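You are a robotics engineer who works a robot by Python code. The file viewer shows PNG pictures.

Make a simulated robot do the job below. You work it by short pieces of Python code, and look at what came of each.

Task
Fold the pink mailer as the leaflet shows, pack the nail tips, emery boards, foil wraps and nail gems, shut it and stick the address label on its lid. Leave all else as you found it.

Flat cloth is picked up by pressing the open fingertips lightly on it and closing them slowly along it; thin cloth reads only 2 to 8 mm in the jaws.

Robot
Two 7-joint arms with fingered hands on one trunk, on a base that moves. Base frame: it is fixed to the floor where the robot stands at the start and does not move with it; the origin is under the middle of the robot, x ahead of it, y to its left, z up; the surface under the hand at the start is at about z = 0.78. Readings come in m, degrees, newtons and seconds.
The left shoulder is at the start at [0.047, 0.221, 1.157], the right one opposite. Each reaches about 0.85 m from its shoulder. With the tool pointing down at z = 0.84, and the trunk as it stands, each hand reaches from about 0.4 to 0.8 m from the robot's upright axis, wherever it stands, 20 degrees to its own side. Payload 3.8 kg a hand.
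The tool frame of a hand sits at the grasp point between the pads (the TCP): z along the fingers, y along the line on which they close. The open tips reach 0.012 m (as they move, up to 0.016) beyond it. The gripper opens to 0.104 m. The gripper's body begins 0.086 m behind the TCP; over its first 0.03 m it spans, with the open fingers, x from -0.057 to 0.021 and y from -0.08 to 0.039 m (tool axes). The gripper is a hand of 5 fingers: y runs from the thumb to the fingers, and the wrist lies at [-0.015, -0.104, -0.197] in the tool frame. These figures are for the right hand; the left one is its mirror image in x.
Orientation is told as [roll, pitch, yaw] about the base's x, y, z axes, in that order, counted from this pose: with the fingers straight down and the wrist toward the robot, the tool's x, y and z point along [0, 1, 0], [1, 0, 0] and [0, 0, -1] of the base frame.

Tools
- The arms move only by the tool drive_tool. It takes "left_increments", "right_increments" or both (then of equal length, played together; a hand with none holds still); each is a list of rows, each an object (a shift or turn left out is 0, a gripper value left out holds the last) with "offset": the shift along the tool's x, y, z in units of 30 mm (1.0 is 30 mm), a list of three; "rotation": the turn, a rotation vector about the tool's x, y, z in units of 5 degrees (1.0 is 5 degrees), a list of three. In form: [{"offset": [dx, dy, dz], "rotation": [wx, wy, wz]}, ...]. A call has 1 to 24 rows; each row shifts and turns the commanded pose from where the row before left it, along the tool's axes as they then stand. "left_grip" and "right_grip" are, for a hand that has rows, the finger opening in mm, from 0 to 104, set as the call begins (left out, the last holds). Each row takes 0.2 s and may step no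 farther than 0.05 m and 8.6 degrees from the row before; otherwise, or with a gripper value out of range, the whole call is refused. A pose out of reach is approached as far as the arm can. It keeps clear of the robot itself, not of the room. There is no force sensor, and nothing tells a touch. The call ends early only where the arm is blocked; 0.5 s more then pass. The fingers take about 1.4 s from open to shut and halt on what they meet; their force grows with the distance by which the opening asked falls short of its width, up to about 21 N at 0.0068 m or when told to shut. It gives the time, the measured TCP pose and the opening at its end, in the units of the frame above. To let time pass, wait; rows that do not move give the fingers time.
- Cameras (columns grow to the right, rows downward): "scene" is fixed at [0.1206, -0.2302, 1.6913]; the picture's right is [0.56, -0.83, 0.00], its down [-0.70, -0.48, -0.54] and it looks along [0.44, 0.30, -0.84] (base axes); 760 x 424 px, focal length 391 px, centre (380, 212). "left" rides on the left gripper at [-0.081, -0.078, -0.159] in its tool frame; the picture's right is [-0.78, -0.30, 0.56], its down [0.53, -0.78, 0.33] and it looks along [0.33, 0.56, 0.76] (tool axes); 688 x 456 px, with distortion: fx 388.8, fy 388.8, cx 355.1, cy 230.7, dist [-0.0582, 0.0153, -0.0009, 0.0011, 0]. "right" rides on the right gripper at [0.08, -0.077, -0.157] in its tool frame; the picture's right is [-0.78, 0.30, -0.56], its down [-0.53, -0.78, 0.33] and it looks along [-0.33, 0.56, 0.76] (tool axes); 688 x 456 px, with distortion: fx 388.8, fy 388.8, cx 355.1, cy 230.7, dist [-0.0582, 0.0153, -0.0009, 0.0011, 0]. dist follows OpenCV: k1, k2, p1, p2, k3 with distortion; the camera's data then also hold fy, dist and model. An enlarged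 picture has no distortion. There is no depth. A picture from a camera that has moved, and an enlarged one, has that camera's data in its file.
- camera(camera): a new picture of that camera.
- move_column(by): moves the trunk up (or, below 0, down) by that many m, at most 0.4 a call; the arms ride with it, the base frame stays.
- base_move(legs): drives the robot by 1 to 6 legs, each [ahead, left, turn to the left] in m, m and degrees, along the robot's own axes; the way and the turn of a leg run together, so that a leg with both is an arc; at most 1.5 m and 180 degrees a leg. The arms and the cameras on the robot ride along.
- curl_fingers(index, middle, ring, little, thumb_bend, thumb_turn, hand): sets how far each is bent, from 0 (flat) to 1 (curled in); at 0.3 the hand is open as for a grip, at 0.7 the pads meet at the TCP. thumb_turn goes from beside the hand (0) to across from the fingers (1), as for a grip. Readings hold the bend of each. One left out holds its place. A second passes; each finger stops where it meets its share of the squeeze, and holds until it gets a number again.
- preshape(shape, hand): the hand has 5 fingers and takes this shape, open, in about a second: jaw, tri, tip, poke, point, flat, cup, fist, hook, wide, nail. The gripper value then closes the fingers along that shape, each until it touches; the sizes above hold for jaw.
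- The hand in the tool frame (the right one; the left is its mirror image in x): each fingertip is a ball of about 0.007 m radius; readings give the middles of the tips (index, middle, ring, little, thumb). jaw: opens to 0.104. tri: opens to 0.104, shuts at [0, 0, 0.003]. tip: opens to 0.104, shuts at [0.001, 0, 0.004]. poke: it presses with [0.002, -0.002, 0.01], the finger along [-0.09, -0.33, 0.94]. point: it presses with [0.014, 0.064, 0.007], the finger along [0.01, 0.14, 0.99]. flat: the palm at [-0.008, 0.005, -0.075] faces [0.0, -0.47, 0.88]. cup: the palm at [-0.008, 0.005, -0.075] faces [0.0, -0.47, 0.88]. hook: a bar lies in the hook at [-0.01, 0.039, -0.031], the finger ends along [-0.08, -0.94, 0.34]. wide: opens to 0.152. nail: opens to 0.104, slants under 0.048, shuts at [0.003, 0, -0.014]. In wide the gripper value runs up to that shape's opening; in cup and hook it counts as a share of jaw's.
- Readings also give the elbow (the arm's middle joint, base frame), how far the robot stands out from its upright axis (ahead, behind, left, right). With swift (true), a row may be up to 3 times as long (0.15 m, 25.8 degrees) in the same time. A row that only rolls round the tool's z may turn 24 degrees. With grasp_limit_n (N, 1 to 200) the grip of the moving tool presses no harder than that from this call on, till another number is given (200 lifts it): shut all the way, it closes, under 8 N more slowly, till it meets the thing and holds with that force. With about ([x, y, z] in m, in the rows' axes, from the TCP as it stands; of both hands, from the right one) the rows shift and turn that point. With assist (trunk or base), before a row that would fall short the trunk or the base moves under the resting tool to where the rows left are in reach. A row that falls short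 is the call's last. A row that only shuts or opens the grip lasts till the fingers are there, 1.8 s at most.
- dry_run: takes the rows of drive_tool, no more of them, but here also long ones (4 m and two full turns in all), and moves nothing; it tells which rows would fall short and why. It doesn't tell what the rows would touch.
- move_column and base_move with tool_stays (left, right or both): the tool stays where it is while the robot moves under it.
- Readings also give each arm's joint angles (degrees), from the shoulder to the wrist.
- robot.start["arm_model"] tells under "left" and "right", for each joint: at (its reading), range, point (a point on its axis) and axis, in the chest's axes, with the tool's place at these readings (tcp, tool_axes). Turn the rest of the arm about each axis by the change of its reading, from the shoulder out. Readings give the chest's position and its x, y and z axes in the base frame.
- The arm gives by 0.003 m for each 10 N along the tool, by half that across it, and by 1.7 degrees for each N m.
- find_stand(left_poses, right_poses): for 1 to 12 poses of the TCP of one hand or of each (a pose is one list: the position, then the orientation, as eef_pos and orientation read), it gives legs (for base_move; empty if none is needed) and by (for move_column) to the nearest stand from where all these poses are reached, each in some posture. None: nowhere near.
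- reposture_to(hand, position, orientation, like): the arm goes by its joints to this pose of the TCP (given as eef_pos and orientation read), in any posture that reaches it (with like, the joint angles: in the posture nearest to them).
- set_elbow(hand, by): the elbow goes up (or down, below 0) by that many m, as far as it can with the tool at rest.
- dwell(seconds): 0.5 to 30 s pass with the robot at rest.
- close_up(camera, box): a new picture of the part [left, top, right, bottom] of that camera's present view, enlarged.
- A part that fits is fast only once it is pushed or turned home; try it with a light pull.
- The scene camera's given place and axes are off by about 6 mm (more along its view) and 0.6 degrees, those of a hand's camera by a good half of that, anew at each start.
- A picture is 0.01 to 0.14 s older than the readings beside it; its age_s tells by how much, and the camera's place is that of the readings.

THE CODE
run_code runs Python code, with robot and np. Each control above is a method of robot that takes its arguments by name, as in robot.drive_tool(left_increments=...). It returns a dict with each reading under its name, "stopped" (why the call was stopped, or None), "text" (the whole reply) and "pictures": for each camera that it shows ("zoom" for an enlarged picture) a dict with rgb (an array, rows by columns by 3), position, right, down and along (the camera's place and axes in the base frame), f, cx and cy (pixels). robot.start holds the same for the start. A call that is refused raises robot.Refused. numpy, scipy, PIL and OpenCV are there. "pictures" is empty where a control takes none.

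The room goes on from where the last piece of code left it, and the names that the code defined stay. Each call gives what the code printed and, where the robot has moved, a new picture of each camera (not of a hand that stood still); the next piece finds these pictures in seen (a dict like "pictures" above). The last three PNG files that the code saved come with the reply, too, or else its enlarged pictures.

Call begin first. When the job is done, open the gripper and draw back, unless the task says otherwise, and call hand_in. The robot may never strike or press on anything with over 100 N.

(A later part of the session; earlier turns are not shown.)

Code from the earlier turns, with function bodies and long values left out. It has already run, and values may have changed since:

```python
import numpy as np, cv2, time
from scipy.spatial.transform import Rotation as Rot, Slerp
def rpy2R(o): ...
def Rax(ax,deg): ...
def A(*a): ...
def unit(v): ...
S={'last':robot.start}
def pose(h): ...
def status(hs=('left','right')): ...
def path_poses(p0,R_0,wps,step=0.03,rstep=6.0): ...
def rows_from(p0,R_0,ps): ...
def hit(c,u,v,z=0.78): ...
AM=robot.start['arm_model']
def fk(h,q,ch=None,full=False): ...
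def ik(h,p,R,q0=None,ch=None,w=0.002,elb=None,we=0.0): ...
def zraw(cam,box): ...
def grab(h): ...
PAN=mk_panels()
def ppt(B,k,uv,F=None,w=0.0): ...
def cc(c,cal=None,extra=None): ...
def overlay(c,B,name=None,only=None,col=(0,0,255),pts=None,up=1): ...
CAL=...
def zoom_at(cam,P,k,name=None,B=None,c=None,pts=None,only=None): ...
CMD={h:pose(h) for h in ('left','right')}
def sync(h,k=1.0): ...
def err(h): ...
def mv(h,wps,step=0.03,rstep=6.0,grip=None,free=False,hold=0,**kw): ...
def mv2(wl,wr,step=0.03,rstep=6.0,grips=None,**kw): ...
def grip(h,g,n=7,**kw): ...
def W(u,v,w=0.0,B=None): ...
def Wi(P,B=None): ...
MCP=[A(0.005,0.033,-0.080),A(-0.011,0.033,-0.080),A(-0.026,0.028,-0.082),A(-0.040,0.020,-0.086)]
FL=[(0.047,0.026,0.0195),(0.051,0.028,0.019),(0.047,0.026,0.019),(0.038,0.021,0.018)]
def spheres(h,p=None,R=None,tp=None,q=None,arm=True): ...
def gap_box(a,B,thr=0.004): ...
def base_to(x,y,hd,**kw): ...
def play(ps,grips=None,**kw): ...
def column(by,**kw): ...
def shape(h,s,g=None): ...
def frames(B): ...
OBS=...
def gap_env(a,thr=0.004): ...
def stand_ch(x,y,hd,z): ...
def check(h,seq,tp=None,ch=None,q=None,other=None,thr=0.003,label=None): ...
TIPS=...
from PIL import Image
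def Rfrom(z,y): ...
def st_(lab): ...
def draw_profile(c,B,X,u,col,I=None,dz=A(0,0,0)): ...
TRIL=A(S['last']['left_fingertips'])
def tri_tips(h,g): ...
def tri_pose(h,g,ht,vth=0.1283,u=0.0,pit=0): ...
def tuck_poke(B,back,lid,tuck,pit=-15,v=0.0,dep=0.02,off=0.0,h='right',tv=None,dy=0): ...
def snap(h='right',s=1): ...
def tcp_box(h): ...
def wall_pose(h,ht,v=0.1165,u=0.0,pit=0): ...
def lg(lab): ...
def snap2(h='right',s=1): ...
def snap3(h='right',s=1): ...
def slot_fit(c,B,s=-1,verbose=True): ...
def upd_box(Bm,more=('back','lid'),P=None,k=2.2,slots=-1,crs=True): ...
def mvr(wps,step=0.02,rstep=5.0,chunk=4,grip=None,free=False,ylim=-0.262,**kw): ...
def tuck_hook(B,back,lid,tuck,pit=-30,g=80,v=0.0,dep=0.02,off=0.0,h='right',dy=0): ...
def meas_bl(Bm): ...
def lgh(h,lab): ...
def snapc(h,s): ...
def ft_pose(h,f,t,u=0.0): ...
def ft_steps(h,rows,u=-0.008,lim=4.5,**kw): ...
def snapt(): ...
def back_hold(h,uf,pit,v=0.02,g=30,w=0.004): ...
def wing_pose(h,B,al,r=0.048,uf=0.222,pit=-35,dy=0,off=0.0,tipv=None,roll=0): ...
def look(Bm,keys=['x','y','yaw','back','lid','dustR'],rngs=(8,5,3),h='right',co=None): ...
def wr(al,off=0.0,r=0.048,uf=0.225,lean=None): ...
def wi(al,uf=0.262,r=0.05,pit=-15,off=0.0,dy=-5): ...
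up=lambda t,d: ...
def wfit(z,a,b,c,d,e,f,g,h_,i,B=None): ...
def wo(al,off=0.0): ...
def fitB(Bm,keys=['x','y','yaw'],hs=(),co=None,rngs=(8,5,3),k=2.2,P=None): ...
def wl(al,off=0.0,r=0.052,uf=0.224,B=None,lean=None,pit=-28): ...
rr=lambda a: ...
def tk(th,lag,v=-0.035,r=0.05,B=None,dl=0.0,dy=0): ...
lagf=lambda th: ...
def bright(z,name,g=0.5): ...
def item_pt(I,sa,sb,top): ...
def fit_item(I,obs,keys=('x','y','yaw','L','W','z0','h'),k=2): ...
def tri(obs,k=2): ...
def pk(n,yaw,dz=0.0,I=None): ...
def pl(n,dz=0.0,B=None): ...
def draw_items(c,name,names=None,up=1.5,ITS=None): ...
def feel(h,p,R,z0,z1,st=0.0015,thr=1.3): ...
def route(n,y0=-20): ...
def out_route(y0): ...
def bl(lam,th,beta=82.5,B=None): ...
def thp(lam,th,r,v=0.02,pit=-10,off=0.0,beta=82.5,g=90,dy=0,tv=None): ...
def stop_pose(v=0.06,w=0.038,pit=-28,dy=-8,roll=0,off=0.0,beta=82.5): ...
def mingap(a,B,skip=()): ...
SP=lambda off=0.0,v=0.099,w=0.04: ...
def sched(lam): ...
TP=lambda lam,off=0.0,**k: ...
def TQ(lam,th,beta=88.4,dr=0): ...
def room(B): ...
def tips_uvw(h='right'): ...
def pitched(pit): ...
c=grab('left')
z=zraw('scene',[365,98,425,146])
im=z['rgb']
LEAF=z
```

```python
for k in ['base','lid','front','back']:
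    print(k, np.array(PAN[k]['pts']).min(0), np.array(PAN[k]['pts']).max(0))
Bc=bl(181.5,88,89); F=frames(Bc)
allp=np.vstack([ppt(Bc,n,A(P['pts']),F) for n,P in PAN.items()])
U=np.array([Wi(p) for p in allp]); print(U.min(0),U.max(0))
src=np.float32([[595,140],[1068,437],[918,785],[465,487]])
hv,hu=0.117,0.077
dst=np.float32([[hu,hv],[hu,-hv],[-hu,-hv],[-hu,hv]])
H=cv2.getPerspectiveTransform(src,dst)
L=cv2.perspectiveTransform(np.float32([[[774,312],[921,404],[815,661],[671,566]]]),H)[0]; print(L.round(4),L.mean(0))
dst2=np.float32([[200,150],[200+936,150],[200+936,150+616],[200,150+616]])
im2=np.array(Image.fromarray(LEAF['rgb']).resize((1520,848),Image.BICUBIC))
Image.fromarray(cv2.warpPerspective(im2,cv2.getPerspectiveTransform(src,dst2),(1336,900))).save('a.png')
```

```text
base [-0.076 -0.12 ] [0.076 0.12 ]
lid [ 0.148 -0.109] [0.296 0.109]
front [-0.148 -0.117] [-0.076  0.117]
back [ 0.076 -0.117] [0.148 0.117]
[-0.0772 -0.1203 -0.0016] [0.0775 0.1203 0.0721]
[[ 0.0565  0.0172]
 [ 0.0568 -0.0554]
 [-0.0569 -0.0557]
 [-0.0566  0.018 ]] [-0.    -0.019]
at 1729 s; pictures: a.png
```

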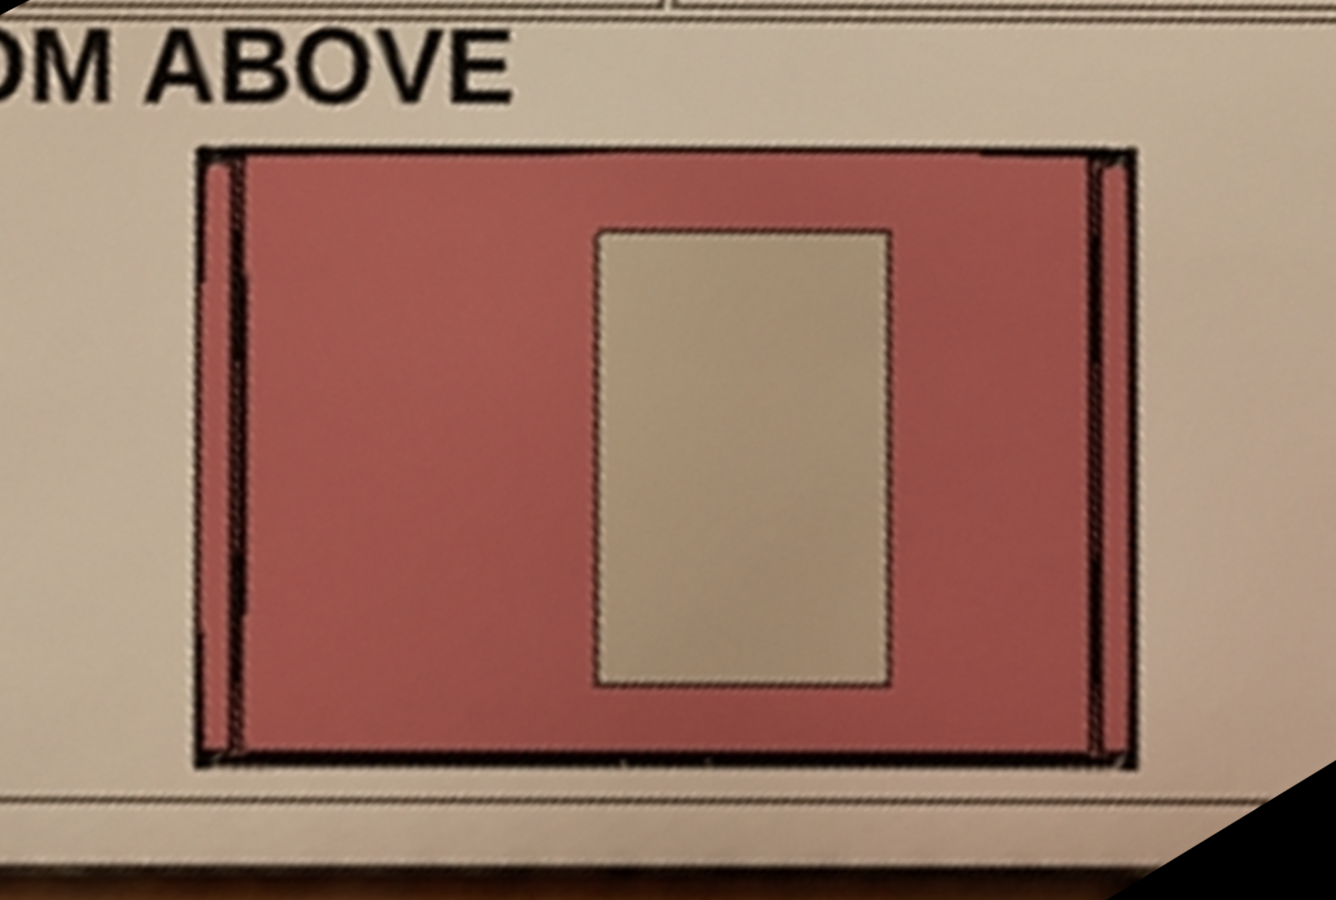

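```python
for k,P in PAN.items(): print(k, np.array(P['pts']).min(0), np.array(P['pts']).max(0))
cs=cc(grab('scene'))
for p in [(268,357),(120,415),(365,265),(600,847),(520,690)]: print(p,hit(cs,p[0]/2,p[1]/2,0.0).round(2))
print({k:v for k,v in S['last'].items() if 'stand' in k or 'out' in k})
def Rpu(yaw,tilt=0,roll=0):
    z=Rax('z',yaw)@Rax('y',tilt)@A(1,0,0); y=Rax('z',yaw)@Rax('y',tilt)@A(0,0,-1)
    return Rfrom(z,y)@Rax('z',roll)
LN=(A(0.6332,0.2123,0.8535)+A(0.6563,0.2845,0.8535))/2; LYAW=-18.0
ld=A(np.cos(np.radians(LYAW)),np.sin(np.radians(LYAW)),0)
pk=(LN+ld*0.004,Rpu(LYAW))
pl=(W(-0.048,-0.0195,0.072+0.033),Rpu(18.4,18))
print(pk[0],pl[0])
rng=np.random.default_rng(0)
def sols(h,tg,ch,n=14):
    rg=A(AM[h]['range']); out=[]
    for i in range(n):
        q0=A(S['last'][h+'_joint angles']).copy(); q0[4:]=rng.uniform(rg[4:,0],rg[4:,1]); q0[:4]+=rng.normal(0,10,4)
        q,e,er,pts=ik(h,*tg,q0,ch)
        if e<0.001 and er<0.5 and not any(np.abs(q-o[0]).max()<45 for o in out): out.append((q,pts[3]))
    return out
for h,st in [('left',(-0.1086,0.22,-19.9,1.16)),('left',(-0.1,0.15,-10,1.16)),('right',(-0.07,0.36,0,1.16))]:
    print(h,st,'pick')
    for q,e in sols(h,pk,stand_ch(*st)): print('   ',q.round(0),e.round(2))
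for h,st in [('left',(-0.2,0.05,0,1.16)),('left',(-0.2,0.1,-15,1.16)),('right',(-0.2,0.12,0,1.16))]:
    print(h,st,'place')
    for q,e in sols(h,pl,stand_ch(*st)): print('   ',q.round(0),e.round(2))
```

```text
base [-0.076 -0.12 ] [0.076 0.12 ]
front [-0.148 -0.117] [-0.076  0.117]
back [ 0.076 -0.117] [0.148 0.117]
lid [ 0.148 -0.109] [0.296 0.109]
tuck [ 0.296 -0.104] [0.362 0.104]
fearL [-0.146  0.117] [-0.079  0.188]
bearL [0.079 0.117] [0.146 0.188]
dustL [0.15  0.109] [0.289 0.172]
sideL [-0.077  0.12 ] [0.077 0.192]
spineL [-0.073  0.192] [0.073 0.199]
innerL [-0.073  0.199] [0.073 0.272]
fearR [-0.146 -0.188] [-0.079 -0.117]
bearR [ 0.079 -0.188] [ 0.146 -0.117]
dustR [ 0.15  -0.172] [ 0.289 -0.109]
sideR [-0.077 -0.192] [ 0.077 -0.12 ]
spineR [-0.073 -0.199] [ 0.073 -0.192]
innerR [-0.073 -0.272] [ 0.073 -0.199]
(268, 357) [ 0.43  1.58 -0.  ]
(120, 415) [0.09 1.73 0.  ]
(365, 265) [0.8  1.63 0.  ]
(600, 847) [0.05 0.07 0.  ]
(520, 690) [0.17 0.4  0.  ]
{"left joints allow a turn about the tool's z of": [10.0, -110.0], 'stands out': [0.617, 0.384, 0.581, 0.533]}
[0.6486 0.2472 0.8535] [0.3826 0.0466 0.8885]
left (-0.1086, 0.22, -19.9, 1.16) pick
    [  33.   26.  -21.   84.   13.  -50. -156.] [0.18 0.47 0.93]
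    [ 30.  -2.   9.  84.   1. -53. 171.] [0.14 0.36 0.9 ]
    [  39.   35.  -34.   84. -163.   48.   36.] [0.2  0.51 0.95]
left (-0.1, 0.15, -10, 1.16) pick
    [ 33.   2.   1.  80.  11. -52. 169.] [0.14 0.34 0.9 ]
    [  41.   29.  -33.   80. -157.   45.   21.] [0.17 0.46 0.95]
    [  51.   38.  -53.   80.   27.  -40. -144.] [0.19 0.49 0.99]
right (-0.07, 0.36, 0, 1.16) pick
    [ 40. -16. -11.  64. 140.  57.  43.] [0.15 0.22 0.93]
    [  47.    1.  -37.   64.  -20.  -65. -122.] [0.18 0.15 0.95]
    [  75.   15.  -88.   64. -163.   65.   89.] [0.25 0.09 1.04]
    [ 77.  15. -92.  64.  19. -65. -89.] [0.25 0.09 1.05]
left (-0.2, 0.05, 0, 1.16) place
    [ 34. -19. -31.  85. 151.  94.  46.] [-0.01  0.16  0.92]
    [  32.  -22.  -28.   85.  -33.  -93. -137.] [-0.02  0.15  0.93]
    [ 65.   7. -70.  85.  21. -97. -98.] [0.1  0.28 1.01]
    [  81.   10.  -88.   85. -141.   90.   94.] [0.13 0.29 1.07]
left (-0.2, 0.1, -15, 1.16) place
    [  59.   16.  -62.   92. -163.  104.   86.] [0.14 0.29 0.99]
    [  64.   18.  -67.   92.   22. -103.  -90.] [0.16 0.3  1.  ]
right (-0.2, 0.12, 0, 1.16) place
    [ 22. -12. -11. 108.  -5. -90. 171.] [-0.05 -0.03  0.89]
    [  54.   36.  -57.  108. -145.   76.   40.] [ 0.04 -0.25  0.99]
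    [  46.   31.  -48.  108.   31.  -80. -146.] [ 0.03 -0.23  0.96]
at 1729 s; pictures: none, as the robot has not moved
```

```python
zl=zoom_at('scene',A(0.69,0.225,0.85),6); k=cc(zl)
P={n:hit(k,p[0]/2,p[1]/2,0.8535) for n,p in dict(nl=(470,395),nr=(652,597),fr=(1045,370),fl=(857,182)).items()}
for n in P: print(n,P[n].round(4))
LC=np.mean(list(P.values()),0); d=(P['fr']-P['nr']+P['fl']-P['nl'])/2; d2=(P['nl']-P['nr']+P['fl']-P['fr'])/2
print(LC.round(4),np.linalg.norm(d),np.linalg.norm(d2),np.degrees(np.arctan2(d[1],d[0])),np.degrees(np.arctan2(d2[1],d2[0]))-90)
LN=(P['nl']+P['nr'])/2; ld=unit(d); lv=np.cross(A(0,0,1),ld); LP0=dict(P)
for n,p in dict(barRf=(728,591),barLf=(521,314),barRb=(754,577),barLb=(549,301),dNR=(783,603),dNL=(537,287),dFR=(1170,420),dFL=(915,115)).items():
    q=hit(k,p[0]/2,p[1]/2,0.852); print(n,q.round(4),round((q-LN)@ld,4),round((q-LN)@lv,4))
pk=(LN+ld*0.004,Rpu(-20))
pl=(W(-0.045,-0.0195,0.0712+0.039),Rpu(18.4,22))
def ike(h,tg,ch,q0,low=0.0):
    q,e,er,pts=ik(h,*tg,A(q0),ch); return q.round(0),round(e,4),round(er,1),pts[3].round(2)
for st in [(-0.07,0.40,0,1.16),(-0.07,0.45,-10,1.16),(-0.07,0.40,0,1.22),(-0.06,0.50,-15,1.22),(-0.09,0.30,10,1.22)]:
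    print(st,ike('right',pk,stand_ch(*st),[40,10,-30,70,0,-60,-140]))
for st in [(-0.2,0.15,0,1.16),(-0.2,0.15,0,1.22),(-0.22,0.15,10,1.22),(-0.22,0.10,10,1.22),(-0.25,0.12,10,1.22),(-0.2,0.2,0,1.22)]:
    print(st,ike('right',pl,stand_ch(*st),[40,20,-40,100,20,-80,-140]))
```

```text
nl [0.6568 0.2843 0.8535]
nr [0.6326 0.2126 0.8535]
fr [0.7405 0.1771 0.8535]
fl [0.7643 0.2488 0.8535]
[0.6986 0.2307 0.8535] 0.11336244818878467 0.07564723172157779 -18.247152438135803 -18.48801739189237
barRf [0.6449 0.2001 0.852 ] 0.0153 -0.0459
barLf [0.6848 0.2909 0.852 ] 0.0247 0.0529
barRb [0.6516 0.1976 0.852 ] 0.0225 -0.0462
barLb [0.6919 0.288  0.852 ] 0.0324 0.0523
dNR [0.6492 0.1876 0.852 ] 0.0233 -0.0564
dNL [0.6938 0.2931 0.852 ] 0.0326 0.0577
dFR [0.7455 0.1449 0.852 ] 0.1282 -0.0668
dFL [0.7918 0.2509 0.852 ] 0.1389 0.0484
(-0.07, 0.4, 0, 1.16) (array([  46.,    4.,  -34.,   67.,  -19.,  -65., -123.]), np.float64(0.0), np.float64(0.0), array([0.18, 0.18, 0.94]))
(-0.07, 0.45, -10, 1.16) (array([  51.,   -3.,  -37.,   56.,  -17.,  -57., -127.]), np.float64(0.0), np.float64(0.0), array([0.16, 0.22, 0.96]))
(-0.07, 0.4, 0, 1.22) (array([  46.,    1.,  -37.,   50.,  -23.,  -53., -115.]), np.float64(0.0), np.float64(0.0), array([0.17, 0.19, 1.01]))
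(-0.06, 0.5, -15, 1.22) (array([  55.,   -8.,  -39.,   30.,  -18.,  -38., -123.]), np.float64(0.0), np.float64(0.0), array([0.16, 0.28, 1.05]))
(-0.09, 0.3, 10, 1.22) (array([  51.,   -2.,  -39.,   40.,  -25.,  -57., -105.]), np.float64(0.0), np.float64(0.0), array([0.2 , 0.15, 1.03]))
(-0.2, 0.15, 0, 1.16) (array([  42.,   28.,  -38.,  107.,   32.,  -87., -155.]), np.float64(0.0), np.float64(0.0), array([ 0.02, -0.19,  0.95]))
(-0.2, 0.15, 0, 1.22) (array([  36.,   27.,  -42.,   99.,   29.,  -76., -156.]), np.float64(0.0), np.float64(0.0), array([-0.01, -0.19,  1.  ]))
(-0.22, 0.15, 10, 1.22) (array([  30.,   38.,  -34.,  104.,   31.,  -76., -152.]), np.float64(0.0), np.float64(0.0), array([ 0.  , -0.2 ,  1.01]))
(-0.22, 0.1, 10, 1.22) (array([  34.,   31.,  -38.,  101.,   27.,  -78., -149.]), np.float64(0.0), np.float64(0.0), array([ 0.02, -0.22,  1.  ]))
(-0.25, 0.12, 10, 1.22) (array([  36.,   31.,  -37.,   95.,   29.,  -75., -154.]), np.float64(0.0), np.float64(0.0), array([-0.  , -0.2 ,  1.01]))
(-0.2, 0.2, 0, 1.22) (array([  34.,   34.,  -38.,  101.,   34.,  -74., -160.]), np.float64(0.0), np.float64(0.0), array([-0.02, -0.17,  1.01]))
at 1729 s; pictures: 2266_zoom.png
```

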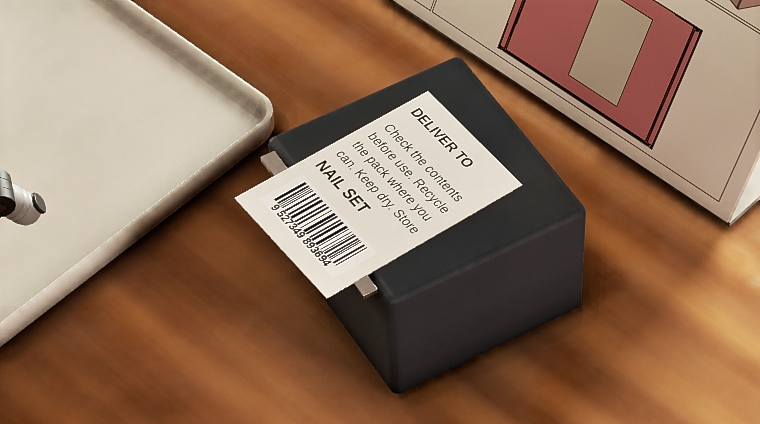

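```python
for h in CMD: sync(h)
mv2([(A(0.48,0.35,0.98),CMD['left'][1])],[(A(0.36,-0.14,0.97),CMD['right'][1])]) if False else None
mvr((A(0.37,-0.12,0.97),CMD['right'][1]))
mv('left',(A(0.48,0.35,0.97),CMD['left'][1]))
column(0.04)
base_to(-0.08,0.40,0)
status()
```

```text
elbow min y -0.2316 [-0.0914, -0.2295, 0.9703]
[-0.1111, 0.2219, 1.2034] None []
[-0.0807, 0.4016, 0.1] None
left [0.4288, 0.7241, 1.0086] [0.3, -30.0, -15.0] open 0.0958 point J [-14.2, 63.4, 18.2, 124.1, 54.1, -35.2, 13.9] elb [-0.0624, 0.8863, 1.0738]
right [0.4872, 0.2469, 1.0103] [0.2, -25.0, 20.3] open 0.107 fingers J [31.0, 40.6, -22.9, 117.5, 33.6, -59.1, 20.1] elb [0.0824, 0.0008, 1.006]
t 1736.0 stopped None base [-0.0807, 0.4016, 0.1] chest [-0.0831, 0.4014, 1.2033]
at 1736 s; pictures: scene, right, left
```

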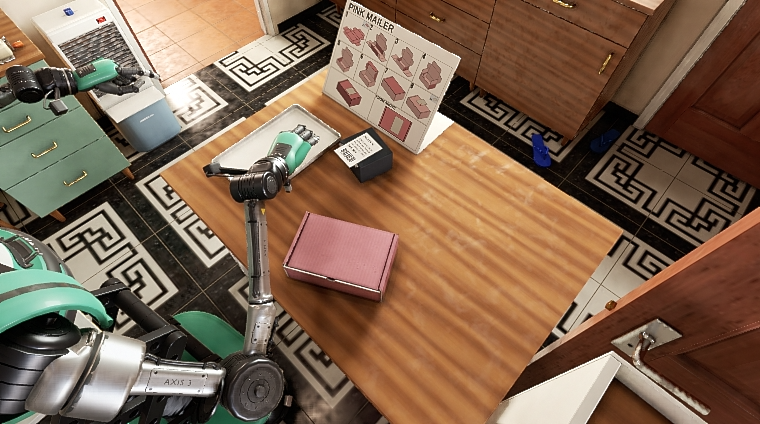

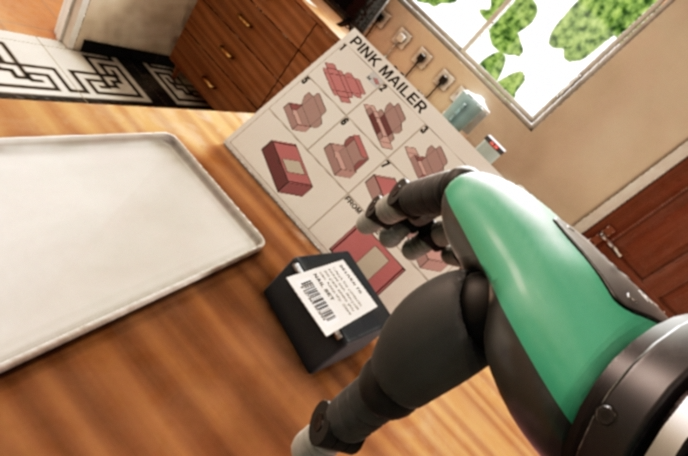

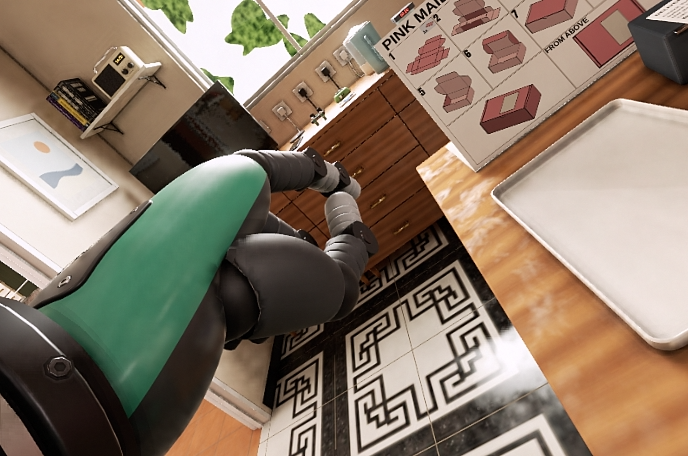

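```python
shape('right','tri',40)
print(S['last']['right_fingertips'])
RP=Rpu(-19.5)
pre=(LN-ld*0.07+A(0,0,0.07),RP)
q0=A(S['last']['right_joint angles'])
q1,e,er,pts=ik('right',*pre,A([35,15,-35,85,-10,-65,-135])); print(q1.round(0),e,er,pts[3])
seq=[]
p0,R0=pose('right'); pf,Rf,_,_=fk('right',q0,None,True); print((pf-p0).round(4))
for t in np.linspace(0,1,13)[1:]:
    q=q0+(q1-q0)*t; p,R,_,_=fk('right',q,None,True); seq.append((p,R))
    a=spheres('right',p,R,q=q); print(p.round(3),q.round(0),'minz',(a[1][:,2]-a[2]).min().round(3),gap_env(a),gap_box(a,Bc,0.02))
seq[-1]=pre
ps=path_poses(*CMD['right'],seq,0.03,8.0); print(len(ps))
r=robot.dry_run(right_increments=rows_from(*CMD['right'],ps[:24])); print(r['text'][:600])
```

```text
[[0.0089, 0.0263, 0.0047], [-0.0089, 0.0287, 0.0038], [-0.0248, -0.0073, -0.0549], [-0.0372, -0.0079, -0.0614], [0.0002, -0.0281, 0.0036]]
[  37.    6.  -37.   83.  -20.  -75. -124.] 1.2937989640661266e-06 0.0010089815753008058 [0.1318 0.1664 0.9643]
[ 0.0003 -0.0011 -0.0012]
[0.5   0.235 0.992] [ 32.  38. -24. 115.  29. -60.   8.] minz 0.932 [] []
[0.512 0.226 0.976] [ 32.  35. -25. 112.  25. -62.  -4.] minz 0.926 [] []
[0.522 0.218 0.962] [ 33.  32. -26. 109.  20. -63. -16.] minz 0.92 [] []
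[0.531 0.212 0.95 ] [ 33.  29. -27. 106.  16. -64. -28.] minz 0.915 [] []
[0.539 0.208 0.941] [ 34.  26. -29. 103.  11. -66. -40.] minz 0.91 [] []
[0.547 0.207 0.934] [ 34.  23. -30. 100.   7. -67. -52.] minz 0.906 [] []
[0.554 0.21  0.929] [ 35.  21. -31.  98.   3. -68. -64.] minz 0.9 [] []
[0.56  0.216 0.926] [ 35.  18. -32.  95.  -2. -70. -76.] minz 0.89 [] []
[0.566 0.225 0.924] [ 36.  15. -33.  92.  -6. -71. -88.] minz 0.881 [] []
[0.571 0.237 0.924] [  36.   12.  -34.   89.  -11.  -72. -100.] minz 0.874 [] []
[0.575 0.252 0.923] [  37.    9.  -35.   86.  -15.  -74. -112.] minz 0.866 [] []
[0.578 0.27  0.924] [  37.    6.  -37.   83.  -20.  -75. -124.] minz 0.861 [] []
24
every row is in reach
right fingertips at the last pose, as now bent (base frame): [[0.58, 0.26, 0.896], [0.586, 0.277, 0.894], [0.535, 0.312, 0.929], [0.534, 0.326, 0.93], [0.582, 0.269, 0.95]]
at 1740 s; pictures: scene, right
```

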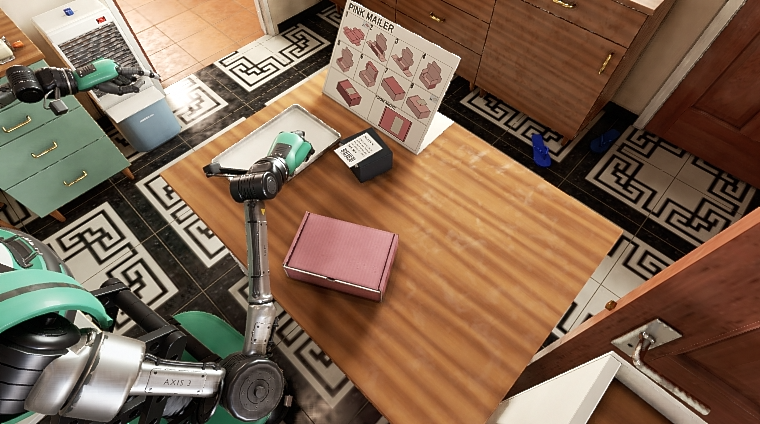

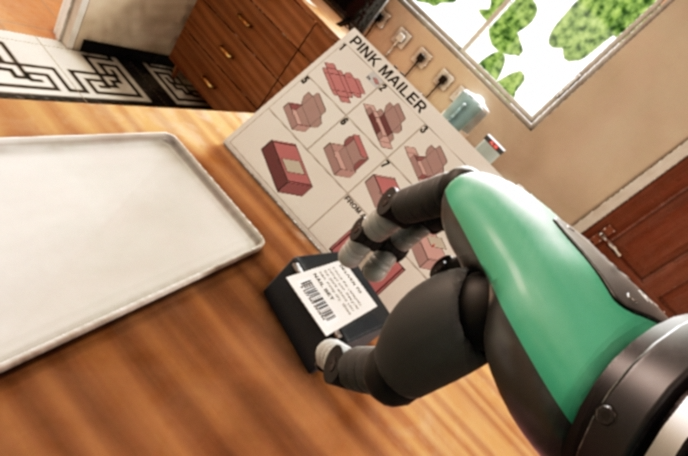

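```python
for i in range(0,24,8):
    play({'right':ps[i:i+8]}); print(S['last']['right_joint angles'],S['last']['right_elbow'],err('right'))
status()
```

```text
[44.2, 41.6, -44.1, 105.9, 20.7, -60.2, -12.8] [0.1166, 0.0011, 1.0333] (array([ 0.0808,  0.6795, -0.3688]), array([ 5.1729, -0.1045, 31.321 ]))
[57.3, 35.6, -64.8, 94.5, 13.5, -67.1, -50.2] [0.1649, 0.031, 1.0542] (array([-0.1895,  0.052 , -2.2687]), array([ 1.3303, 24.9213, 20.0186]))
[70.3, 24.6, -85.1, 83.1, 14.3, -76.3, -90.4] [0.2094, 0.087, 1.0821] (array([ 1.6524, -1.088 ,  0.4   ]), array([-10.947 ,  29.8978,  -4.6105]))
left [0.4292, 0.7243, 1.0085] [0.2, -30.0, -15.1] open 0.0958 point J [-14.3, 63.4, 18.4, 124.2, 54.2, -35.3, 13.9] elb [-0.0563, 0.8874, 1.0748]
right [0.5799, 0.2693, 0.9239] [111.9, 89.6, -87.5] open 0.0389 tri J [70.3, 24.6, -85.1, 83.1, 14.3, -76.3, -90.4] elb [0.2094, 0.087, 1.0821]
t 1746.2 stopped None base [-0.0807, 0.4016, 0.0] chest [-0.0831, 0.4025, 1.2027]
at 1746 s; pictures: scene, right
```

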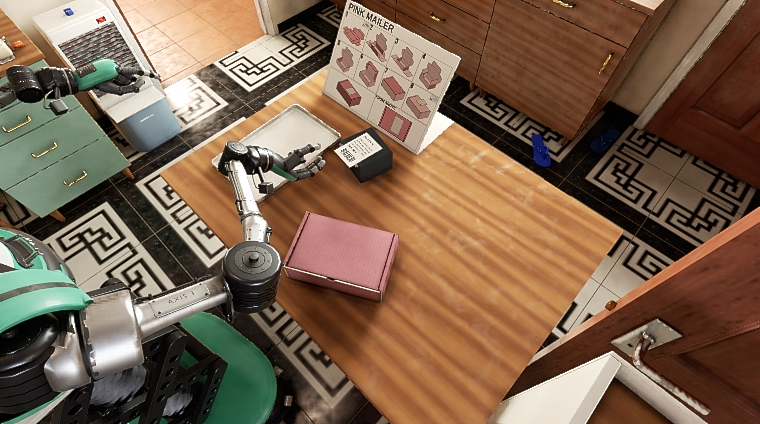

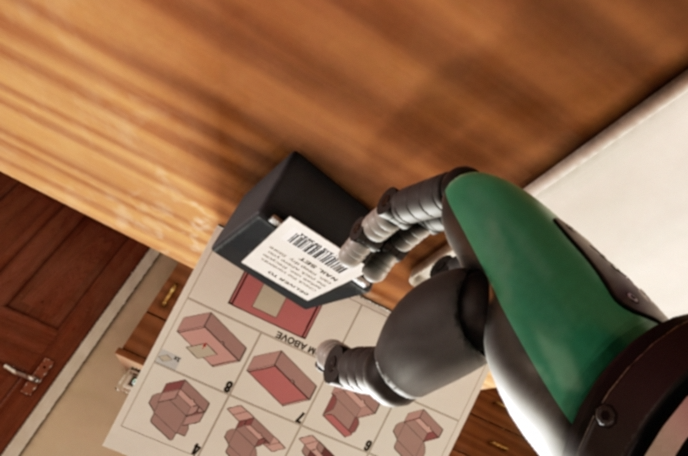

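```python
p,R=pose('right'); print(R.round(3)); print(RP.round(3)); print(CMD['right'][1].round(3)); print(np.degrees(Rot.from_matrix(R@RP.T).as_rotvec()))
print(CAL)
```

```text
[[-0.315 -0.502  0.805]
 [-0.881 -0.161 -0.445]
 [ 0.353 -0.85  -0.392]]
[[-0.334  0.     0.943]
 [-0.943  0.    -0.334]
 [ 0.    -1.     0.   ]]
[[-0.334  0.     0.943]
 [-0.943 -0.    -0.334]
 [-0.    -1.    -0.   ]]
[-10.947   29.8978  -4.6105]
{'left': array([-0.0018,  0.0027,  0.002 ,  0.0034,  0.0022,  0.0021]), 'right': array([-0.0005, -0.0015, -0.0087,  0.0051, -0.002 , -0.0007]), 'scene': array([ 0.0048, -0.0008, -0.0048, -0.0042,  0.003 , -0.0034])}
at 1746 s; pictures: none, as the robot has not moved
```

```python
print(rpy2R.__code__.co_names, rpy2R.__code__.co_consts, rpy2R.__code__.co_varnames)
o=S['last']['right_orientation']; print(o)
R0_=np.array([[0,1,0],[1,0,0],[0,0,-1.]]).T
print('extrinsic',(Rot.from_euler('xyz',o,degrees=True).as_matrix()@R0_).round(3))
print('rpy2R',rpy2R(o).round(3))
print('fk',fk('right',A(S['last']['right_joint angles']),None,True)[1].round(3))
c=seen['right']; M=np.stack([A(c['right']),A(c['down']),A(c['along'])],1)
Mt=np.stack([A(-0.78,0.30,-0.56),A(-0.53,-0.78,0.33),A(-0.33,0.56,0.76)],1)
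print('cam',(M@np.linalg.inv(Mt)).round(3))
for o in ([0,-30,-35],[10,-30,-35],[40,-30,20]): print(o,np.abs(rpy2R(o)-Rot.from_euler('xyz',o,degrees=True).as_matrix()@R0_).max())
```

```text
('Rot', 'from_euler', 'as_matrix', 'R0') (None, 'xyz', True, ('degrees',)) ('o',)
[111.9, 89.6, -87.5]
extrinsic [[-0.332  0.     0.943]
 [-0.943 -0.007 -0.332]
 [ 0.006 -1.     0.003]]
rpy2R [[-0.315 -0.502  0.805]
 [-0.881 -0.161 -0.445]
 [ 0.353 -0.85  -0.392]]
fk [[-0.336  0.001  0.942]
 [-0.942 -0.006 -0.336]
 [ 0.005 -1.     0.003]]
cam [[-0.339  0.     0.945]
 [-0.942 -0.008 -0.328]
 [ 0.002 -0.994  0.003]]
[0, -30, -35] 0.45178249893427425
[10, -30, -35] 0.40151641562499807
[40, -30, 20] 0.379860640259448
at 1746 s; pictures: none, as the robot has not moved
```

```python
R0=R0_.copy()
print(err('right'),err('left'))
import types,dis
def gl(co):
    s={i.argval for i in dis.get_instructions(co) if i.opname=='LOAD_GLOBAL'}
    for c_ in co.co_consts:
        if isinstance(c_,types.CodeType): s|=gl(c_)
    return s
mine=set('P k L H F U d d2 z im im2 src dst dst2 cs pk pl ld lv LN LC seq ps q0 q1 p0 pre RP M Mt c o rng Bc allp hv hu LEAF LYAW zl q e er pts a p R pf Rf t r st h n i f LP0'.split())
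for n_,f_ in list(globals().items()):
    if isinstance(f_,types.FunctionType):
        u_=gl(f_.__code__)&mine
        if u_: print(n_,u_)
```

```text
(array([ 1.6524, -1.088 ,  0.4   ]), array([-0.3996, -0.0171,  0.1   ])) (array([ 0.4,  0.2, -0.1]), array([-0.0836,  0.0225, -0.15  ]))
sols {'rng'}
at 1746 s; pictures: none, as the robot has not moved
```

```python
tg=(LN-ld*0.028,RP)
check('right',[('pre',tg,Bc),('pk',(LN+ld*0.006,RP),Bc)],thr=0.02)
mv('right',[(LN-ld*0.06+A(0,0,0.005),RP),tg],step=0.015,grip=26,hold=2)
print(err('right'),S['last']['right_fingertips'])
def lab_pts(Pd): return np.array([Pd[n] for n in ('nl','nr','fr','fl')])
zr=zoom_at('right',LN+ld*0.02,2.2); Image.fromarray(overlay(zr,None,pts=lab_pts(LP0),up=2)).save('a.png')
zs=zoom_at('scene',LN,6); Image.fromarray(overlay(zs,None,pts=lab_pts(LP0),up=2)).save('b.png')
```

```text
pre [ 67.  17. -87.  63.  11. -62. -89.]  elb [0.21 0.12 1.06]  [] []
pk [ 68.  13. -86.  51.  13. -56. -93.]  elb [0.22 0.15 1.07]  ['DISP:middle3 -7'] []
(array([ 0.3644, -0.9371, -2.2   ]), array([-0.1999, -0.0059,  0.    ])) [[0.0089, 0.0208, 0.0041], [-0.0083, 0.02, 0.0045], [-0.0248, -0.0073, -0.0549], [-0.0372, -0.0079, -0.0614], [0.0004, -0.0212, 0.0032]]
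at 1748 s; pictures: scene, right, a.png, b.png
```

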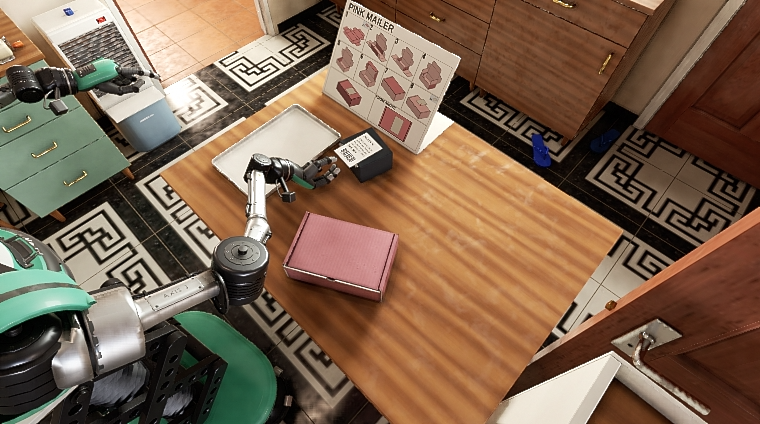

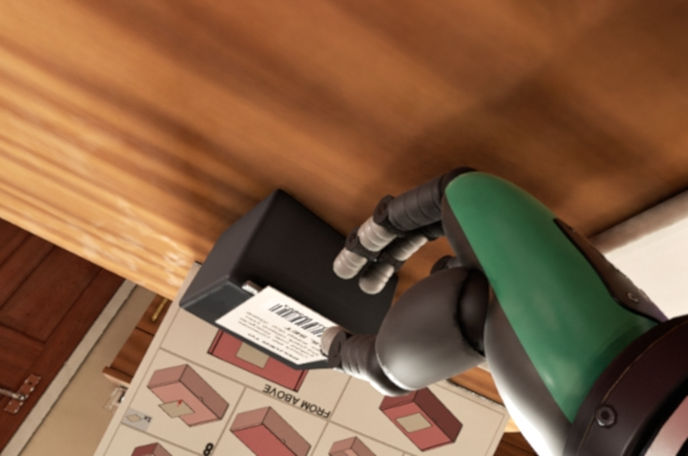

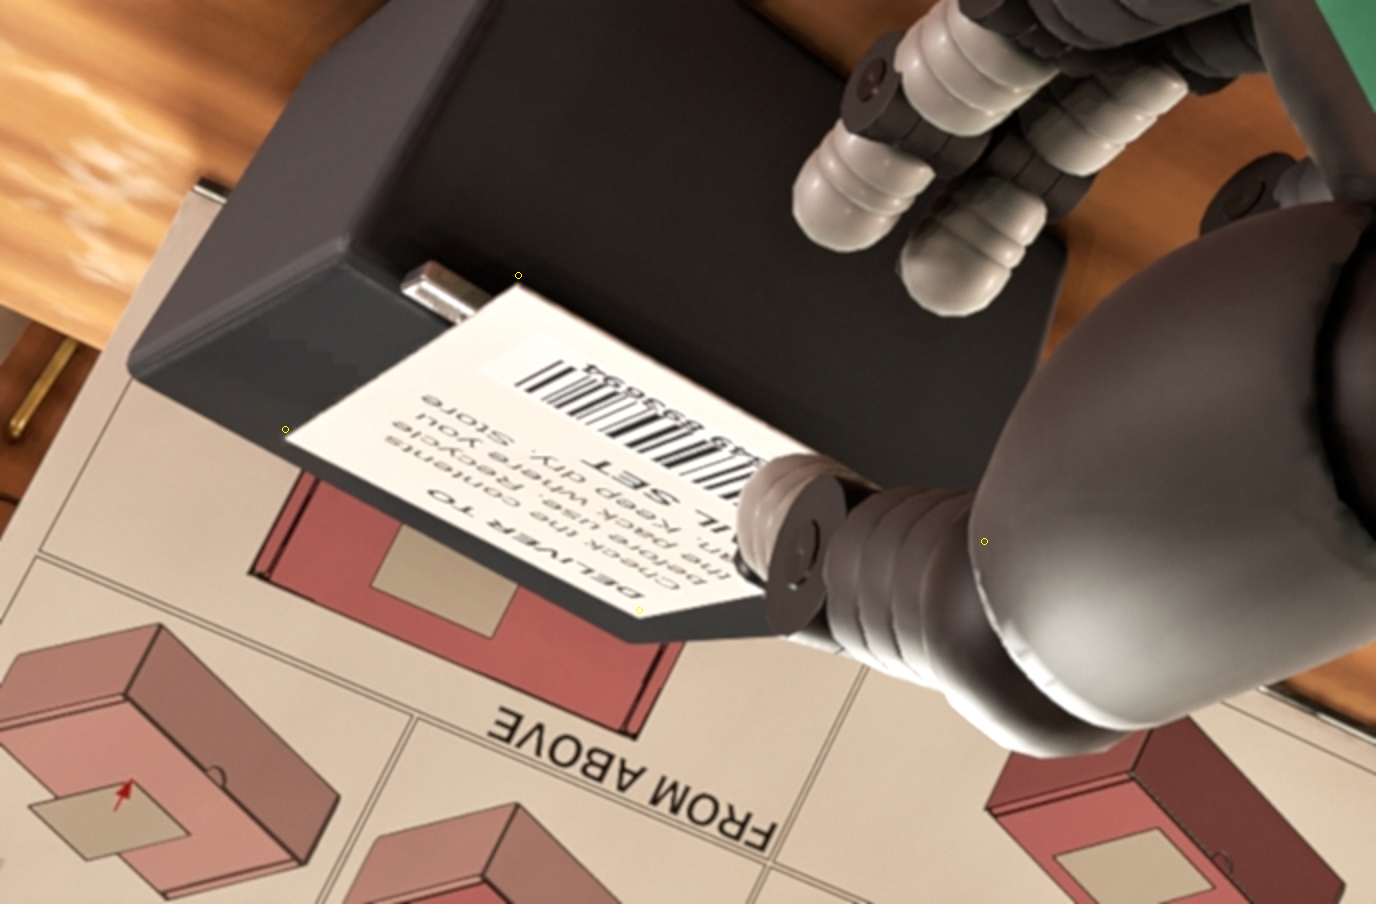

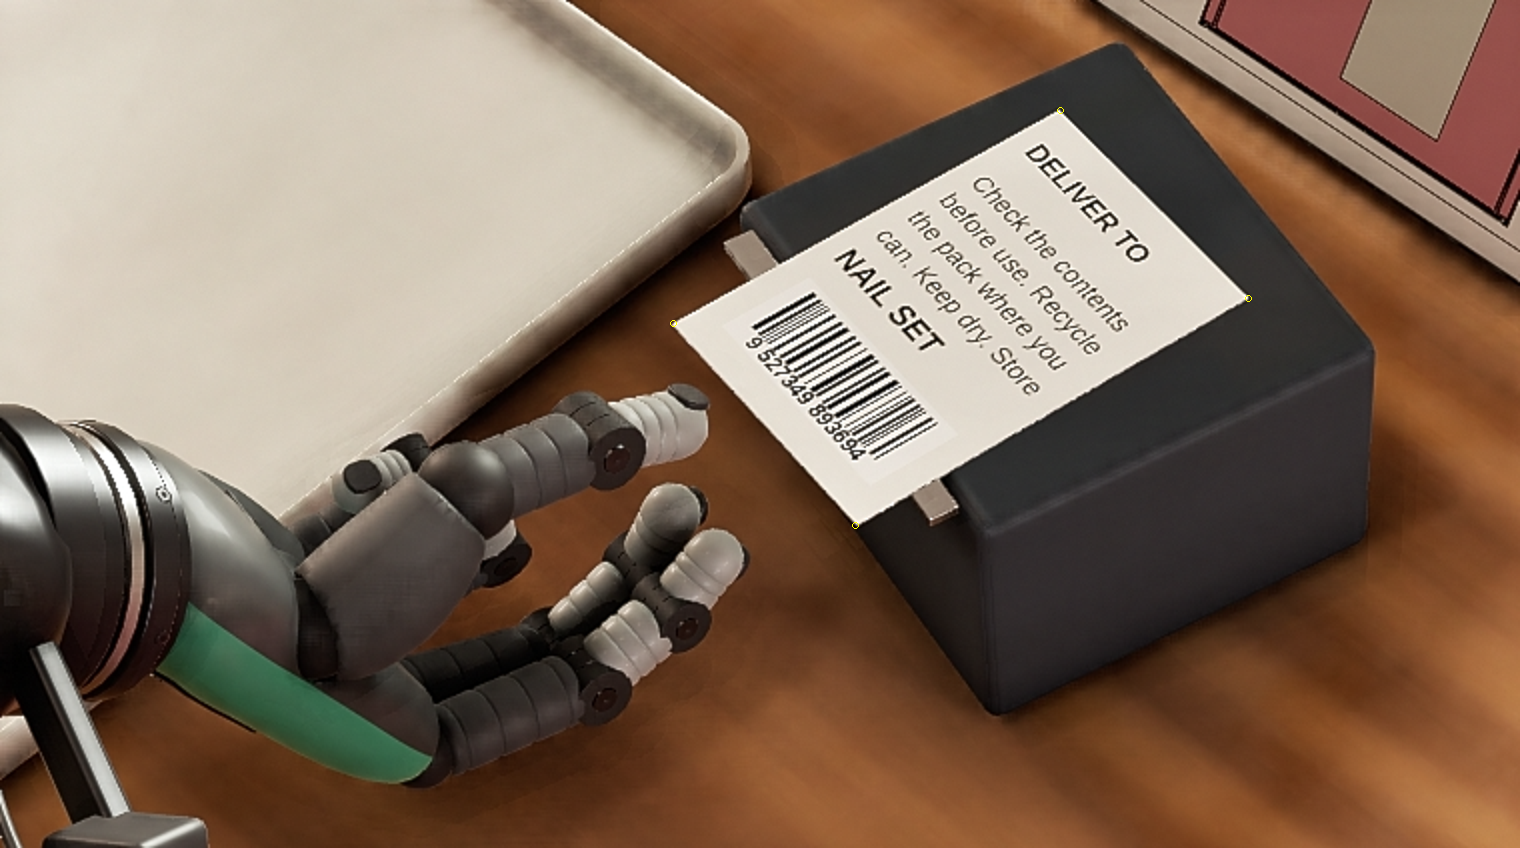

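```python
for nm,a_,b_ in [('nr',(519,286),(855,525)),('fr',(286,439),(1248,298)),('fl',(640,618),(1060,111))]:
    print(nm,tri([(zr,a_),(zs,b_)]))
tg=(LN+ld*0.0065+A(0,0,0.0015),RP)
mv('right',tg,step=0.006,hold=3)
print(pose('right')[0],err('right'),S['last']['right_joint angles'])
zr=zoom_at('right',LN+ld*0.02,2.2); Image.fromarray(overlay(zr,None,pts=lab_pts(LP0),up=2)).save('a.png')
zs=zoom_at('scene',LN,6); Image.fromarray(overlay(zs,None,pts=lab_pts(LP0),up=2)).save('b.png')
```

```text
nr (array([0.6325, 0.213 , 0.8546]), array([-0.5, -1. , -0.9, -1.7]))
fr (array([0.7403, 0.1776, 0.8547]), array([-0.7, -1.3, -0.9, -1.7]))
fl (array([0.7634, 0.2489, 0.8548]), array([-0.8, -1. , -1.1, -1.2]))
[0.6506 0.2451 0.853 ] (array([-0.3007, -1.3346, -2.    ]), array([-0.0999,  0.0035, -0.    ])) [67.9, 12.6, -85.5, 50.9, 12.9, -55.8, -93.0]
at 1751 s; pictures: scene, right, a.png, b.png
```

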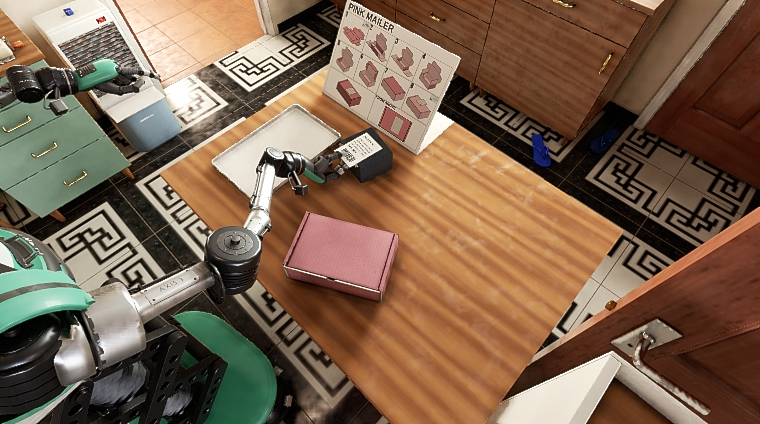

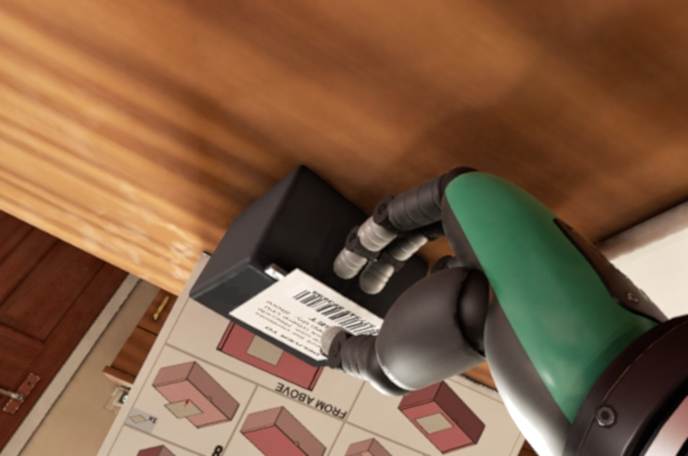

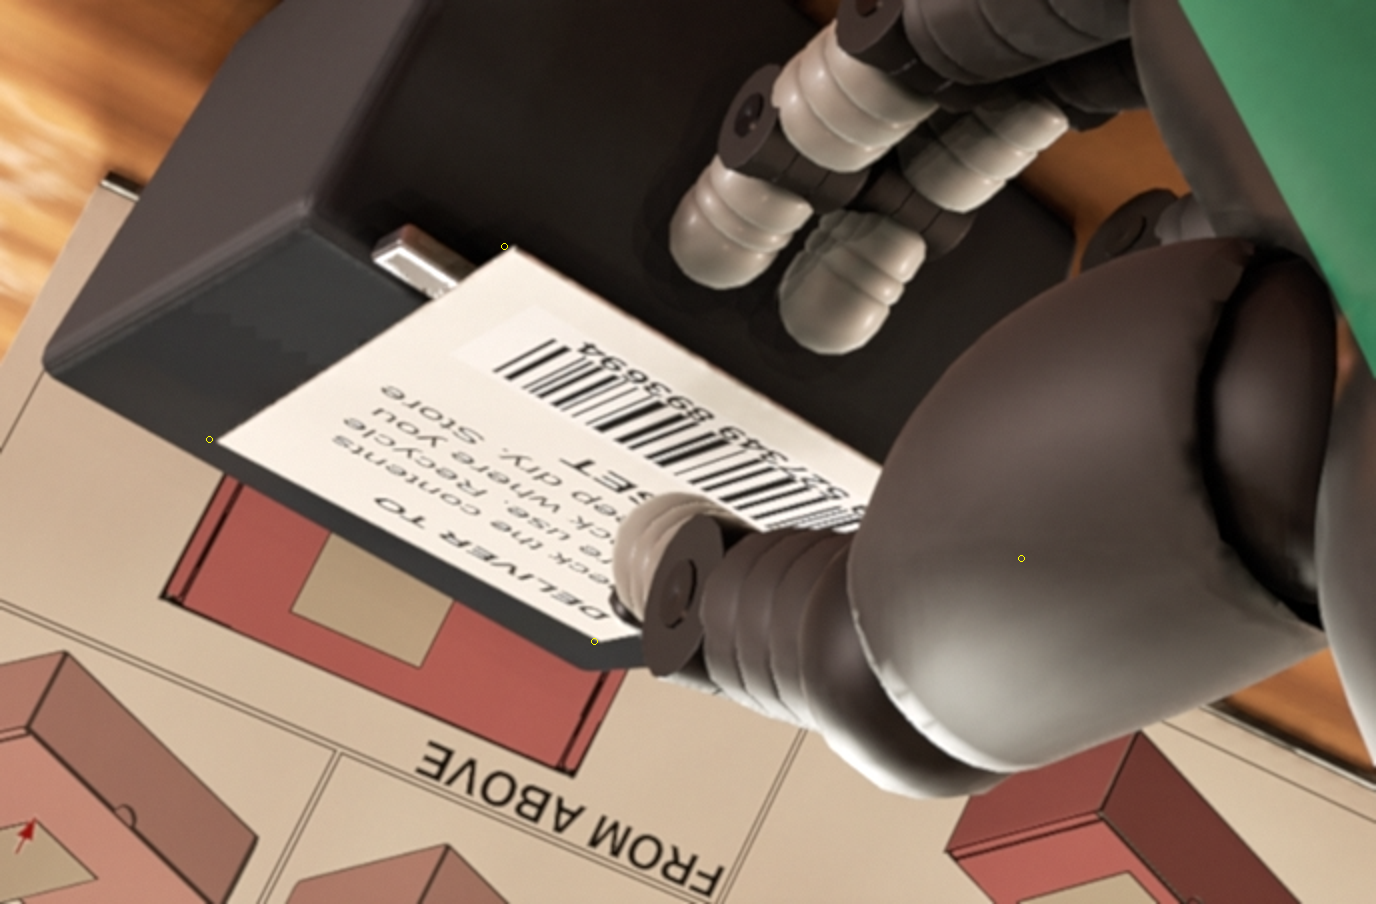

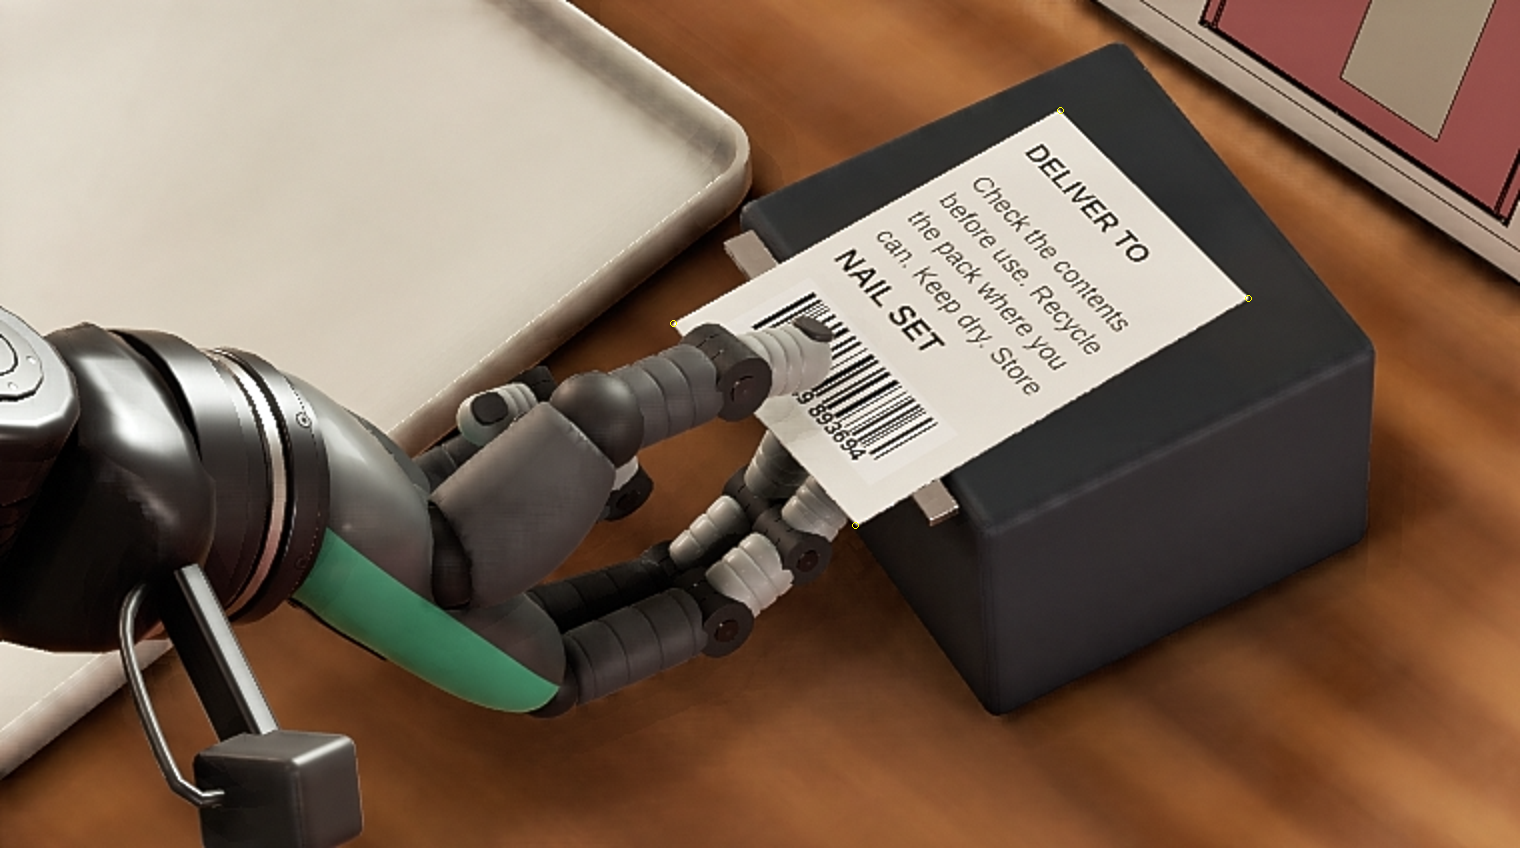

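```python
mv('right',(CMD['right'][0]+A(0,0,0.0008),RP),hold=1)
grip('right',9,5); print(S['last']['right_opening'],S['last']['right_fingertips'],err('right'))
zr=zoom_at('right',LN+ld*0.02,2.2); Image.fromarray(overlay(zr,None,pts=lab_pts(LP0),up=2)).save('c.png')
grip('right',0,7,grasp_limit_n=14); print(S['last']['right_opening'],S['last']['right_fingertips'],err('right'))
zr=zoom_at('right',LN+ld*0.02,2.2); Image.fromarray(overlay(zr,None,pts=lab_pts(LP0),up=2)).save('a.png')
zs=zoom_at('scene',LN,6); Image.fromarray(overlay(zs,None,pts=lab_pts(LP0),up=2)).save('b.png')
```

```text
0.0081 [[0.009, 0.0114, 0.0047], [-0.0096, 0.0117, 0.0039], [-0.0246, -0.0067, -0.0564], [-0.0353, -0.0078, -0.0623], [-0.0001, -0.0133, 0.0023]] (array([-0.1007, -1.4346, -1.2   ]), array([-0.1997,  0.0112, -0.2   ]))
0.0002 [[0.0083, 0.0038, 0.0039], [-0.0099, 0.0055, 0.003], [-0.0246, -0.0064, -0.0642], [-0.0358, -0.0076, -0.0688], [0.0003, -0.0063, 0.0032]] (array([-0.0007, -1.3346, -1.5   ]), array([-0.2987, -0.0277,  0.    ]))
at 1755 s; pictures: scene, right, c.png, a.png, b.png
```

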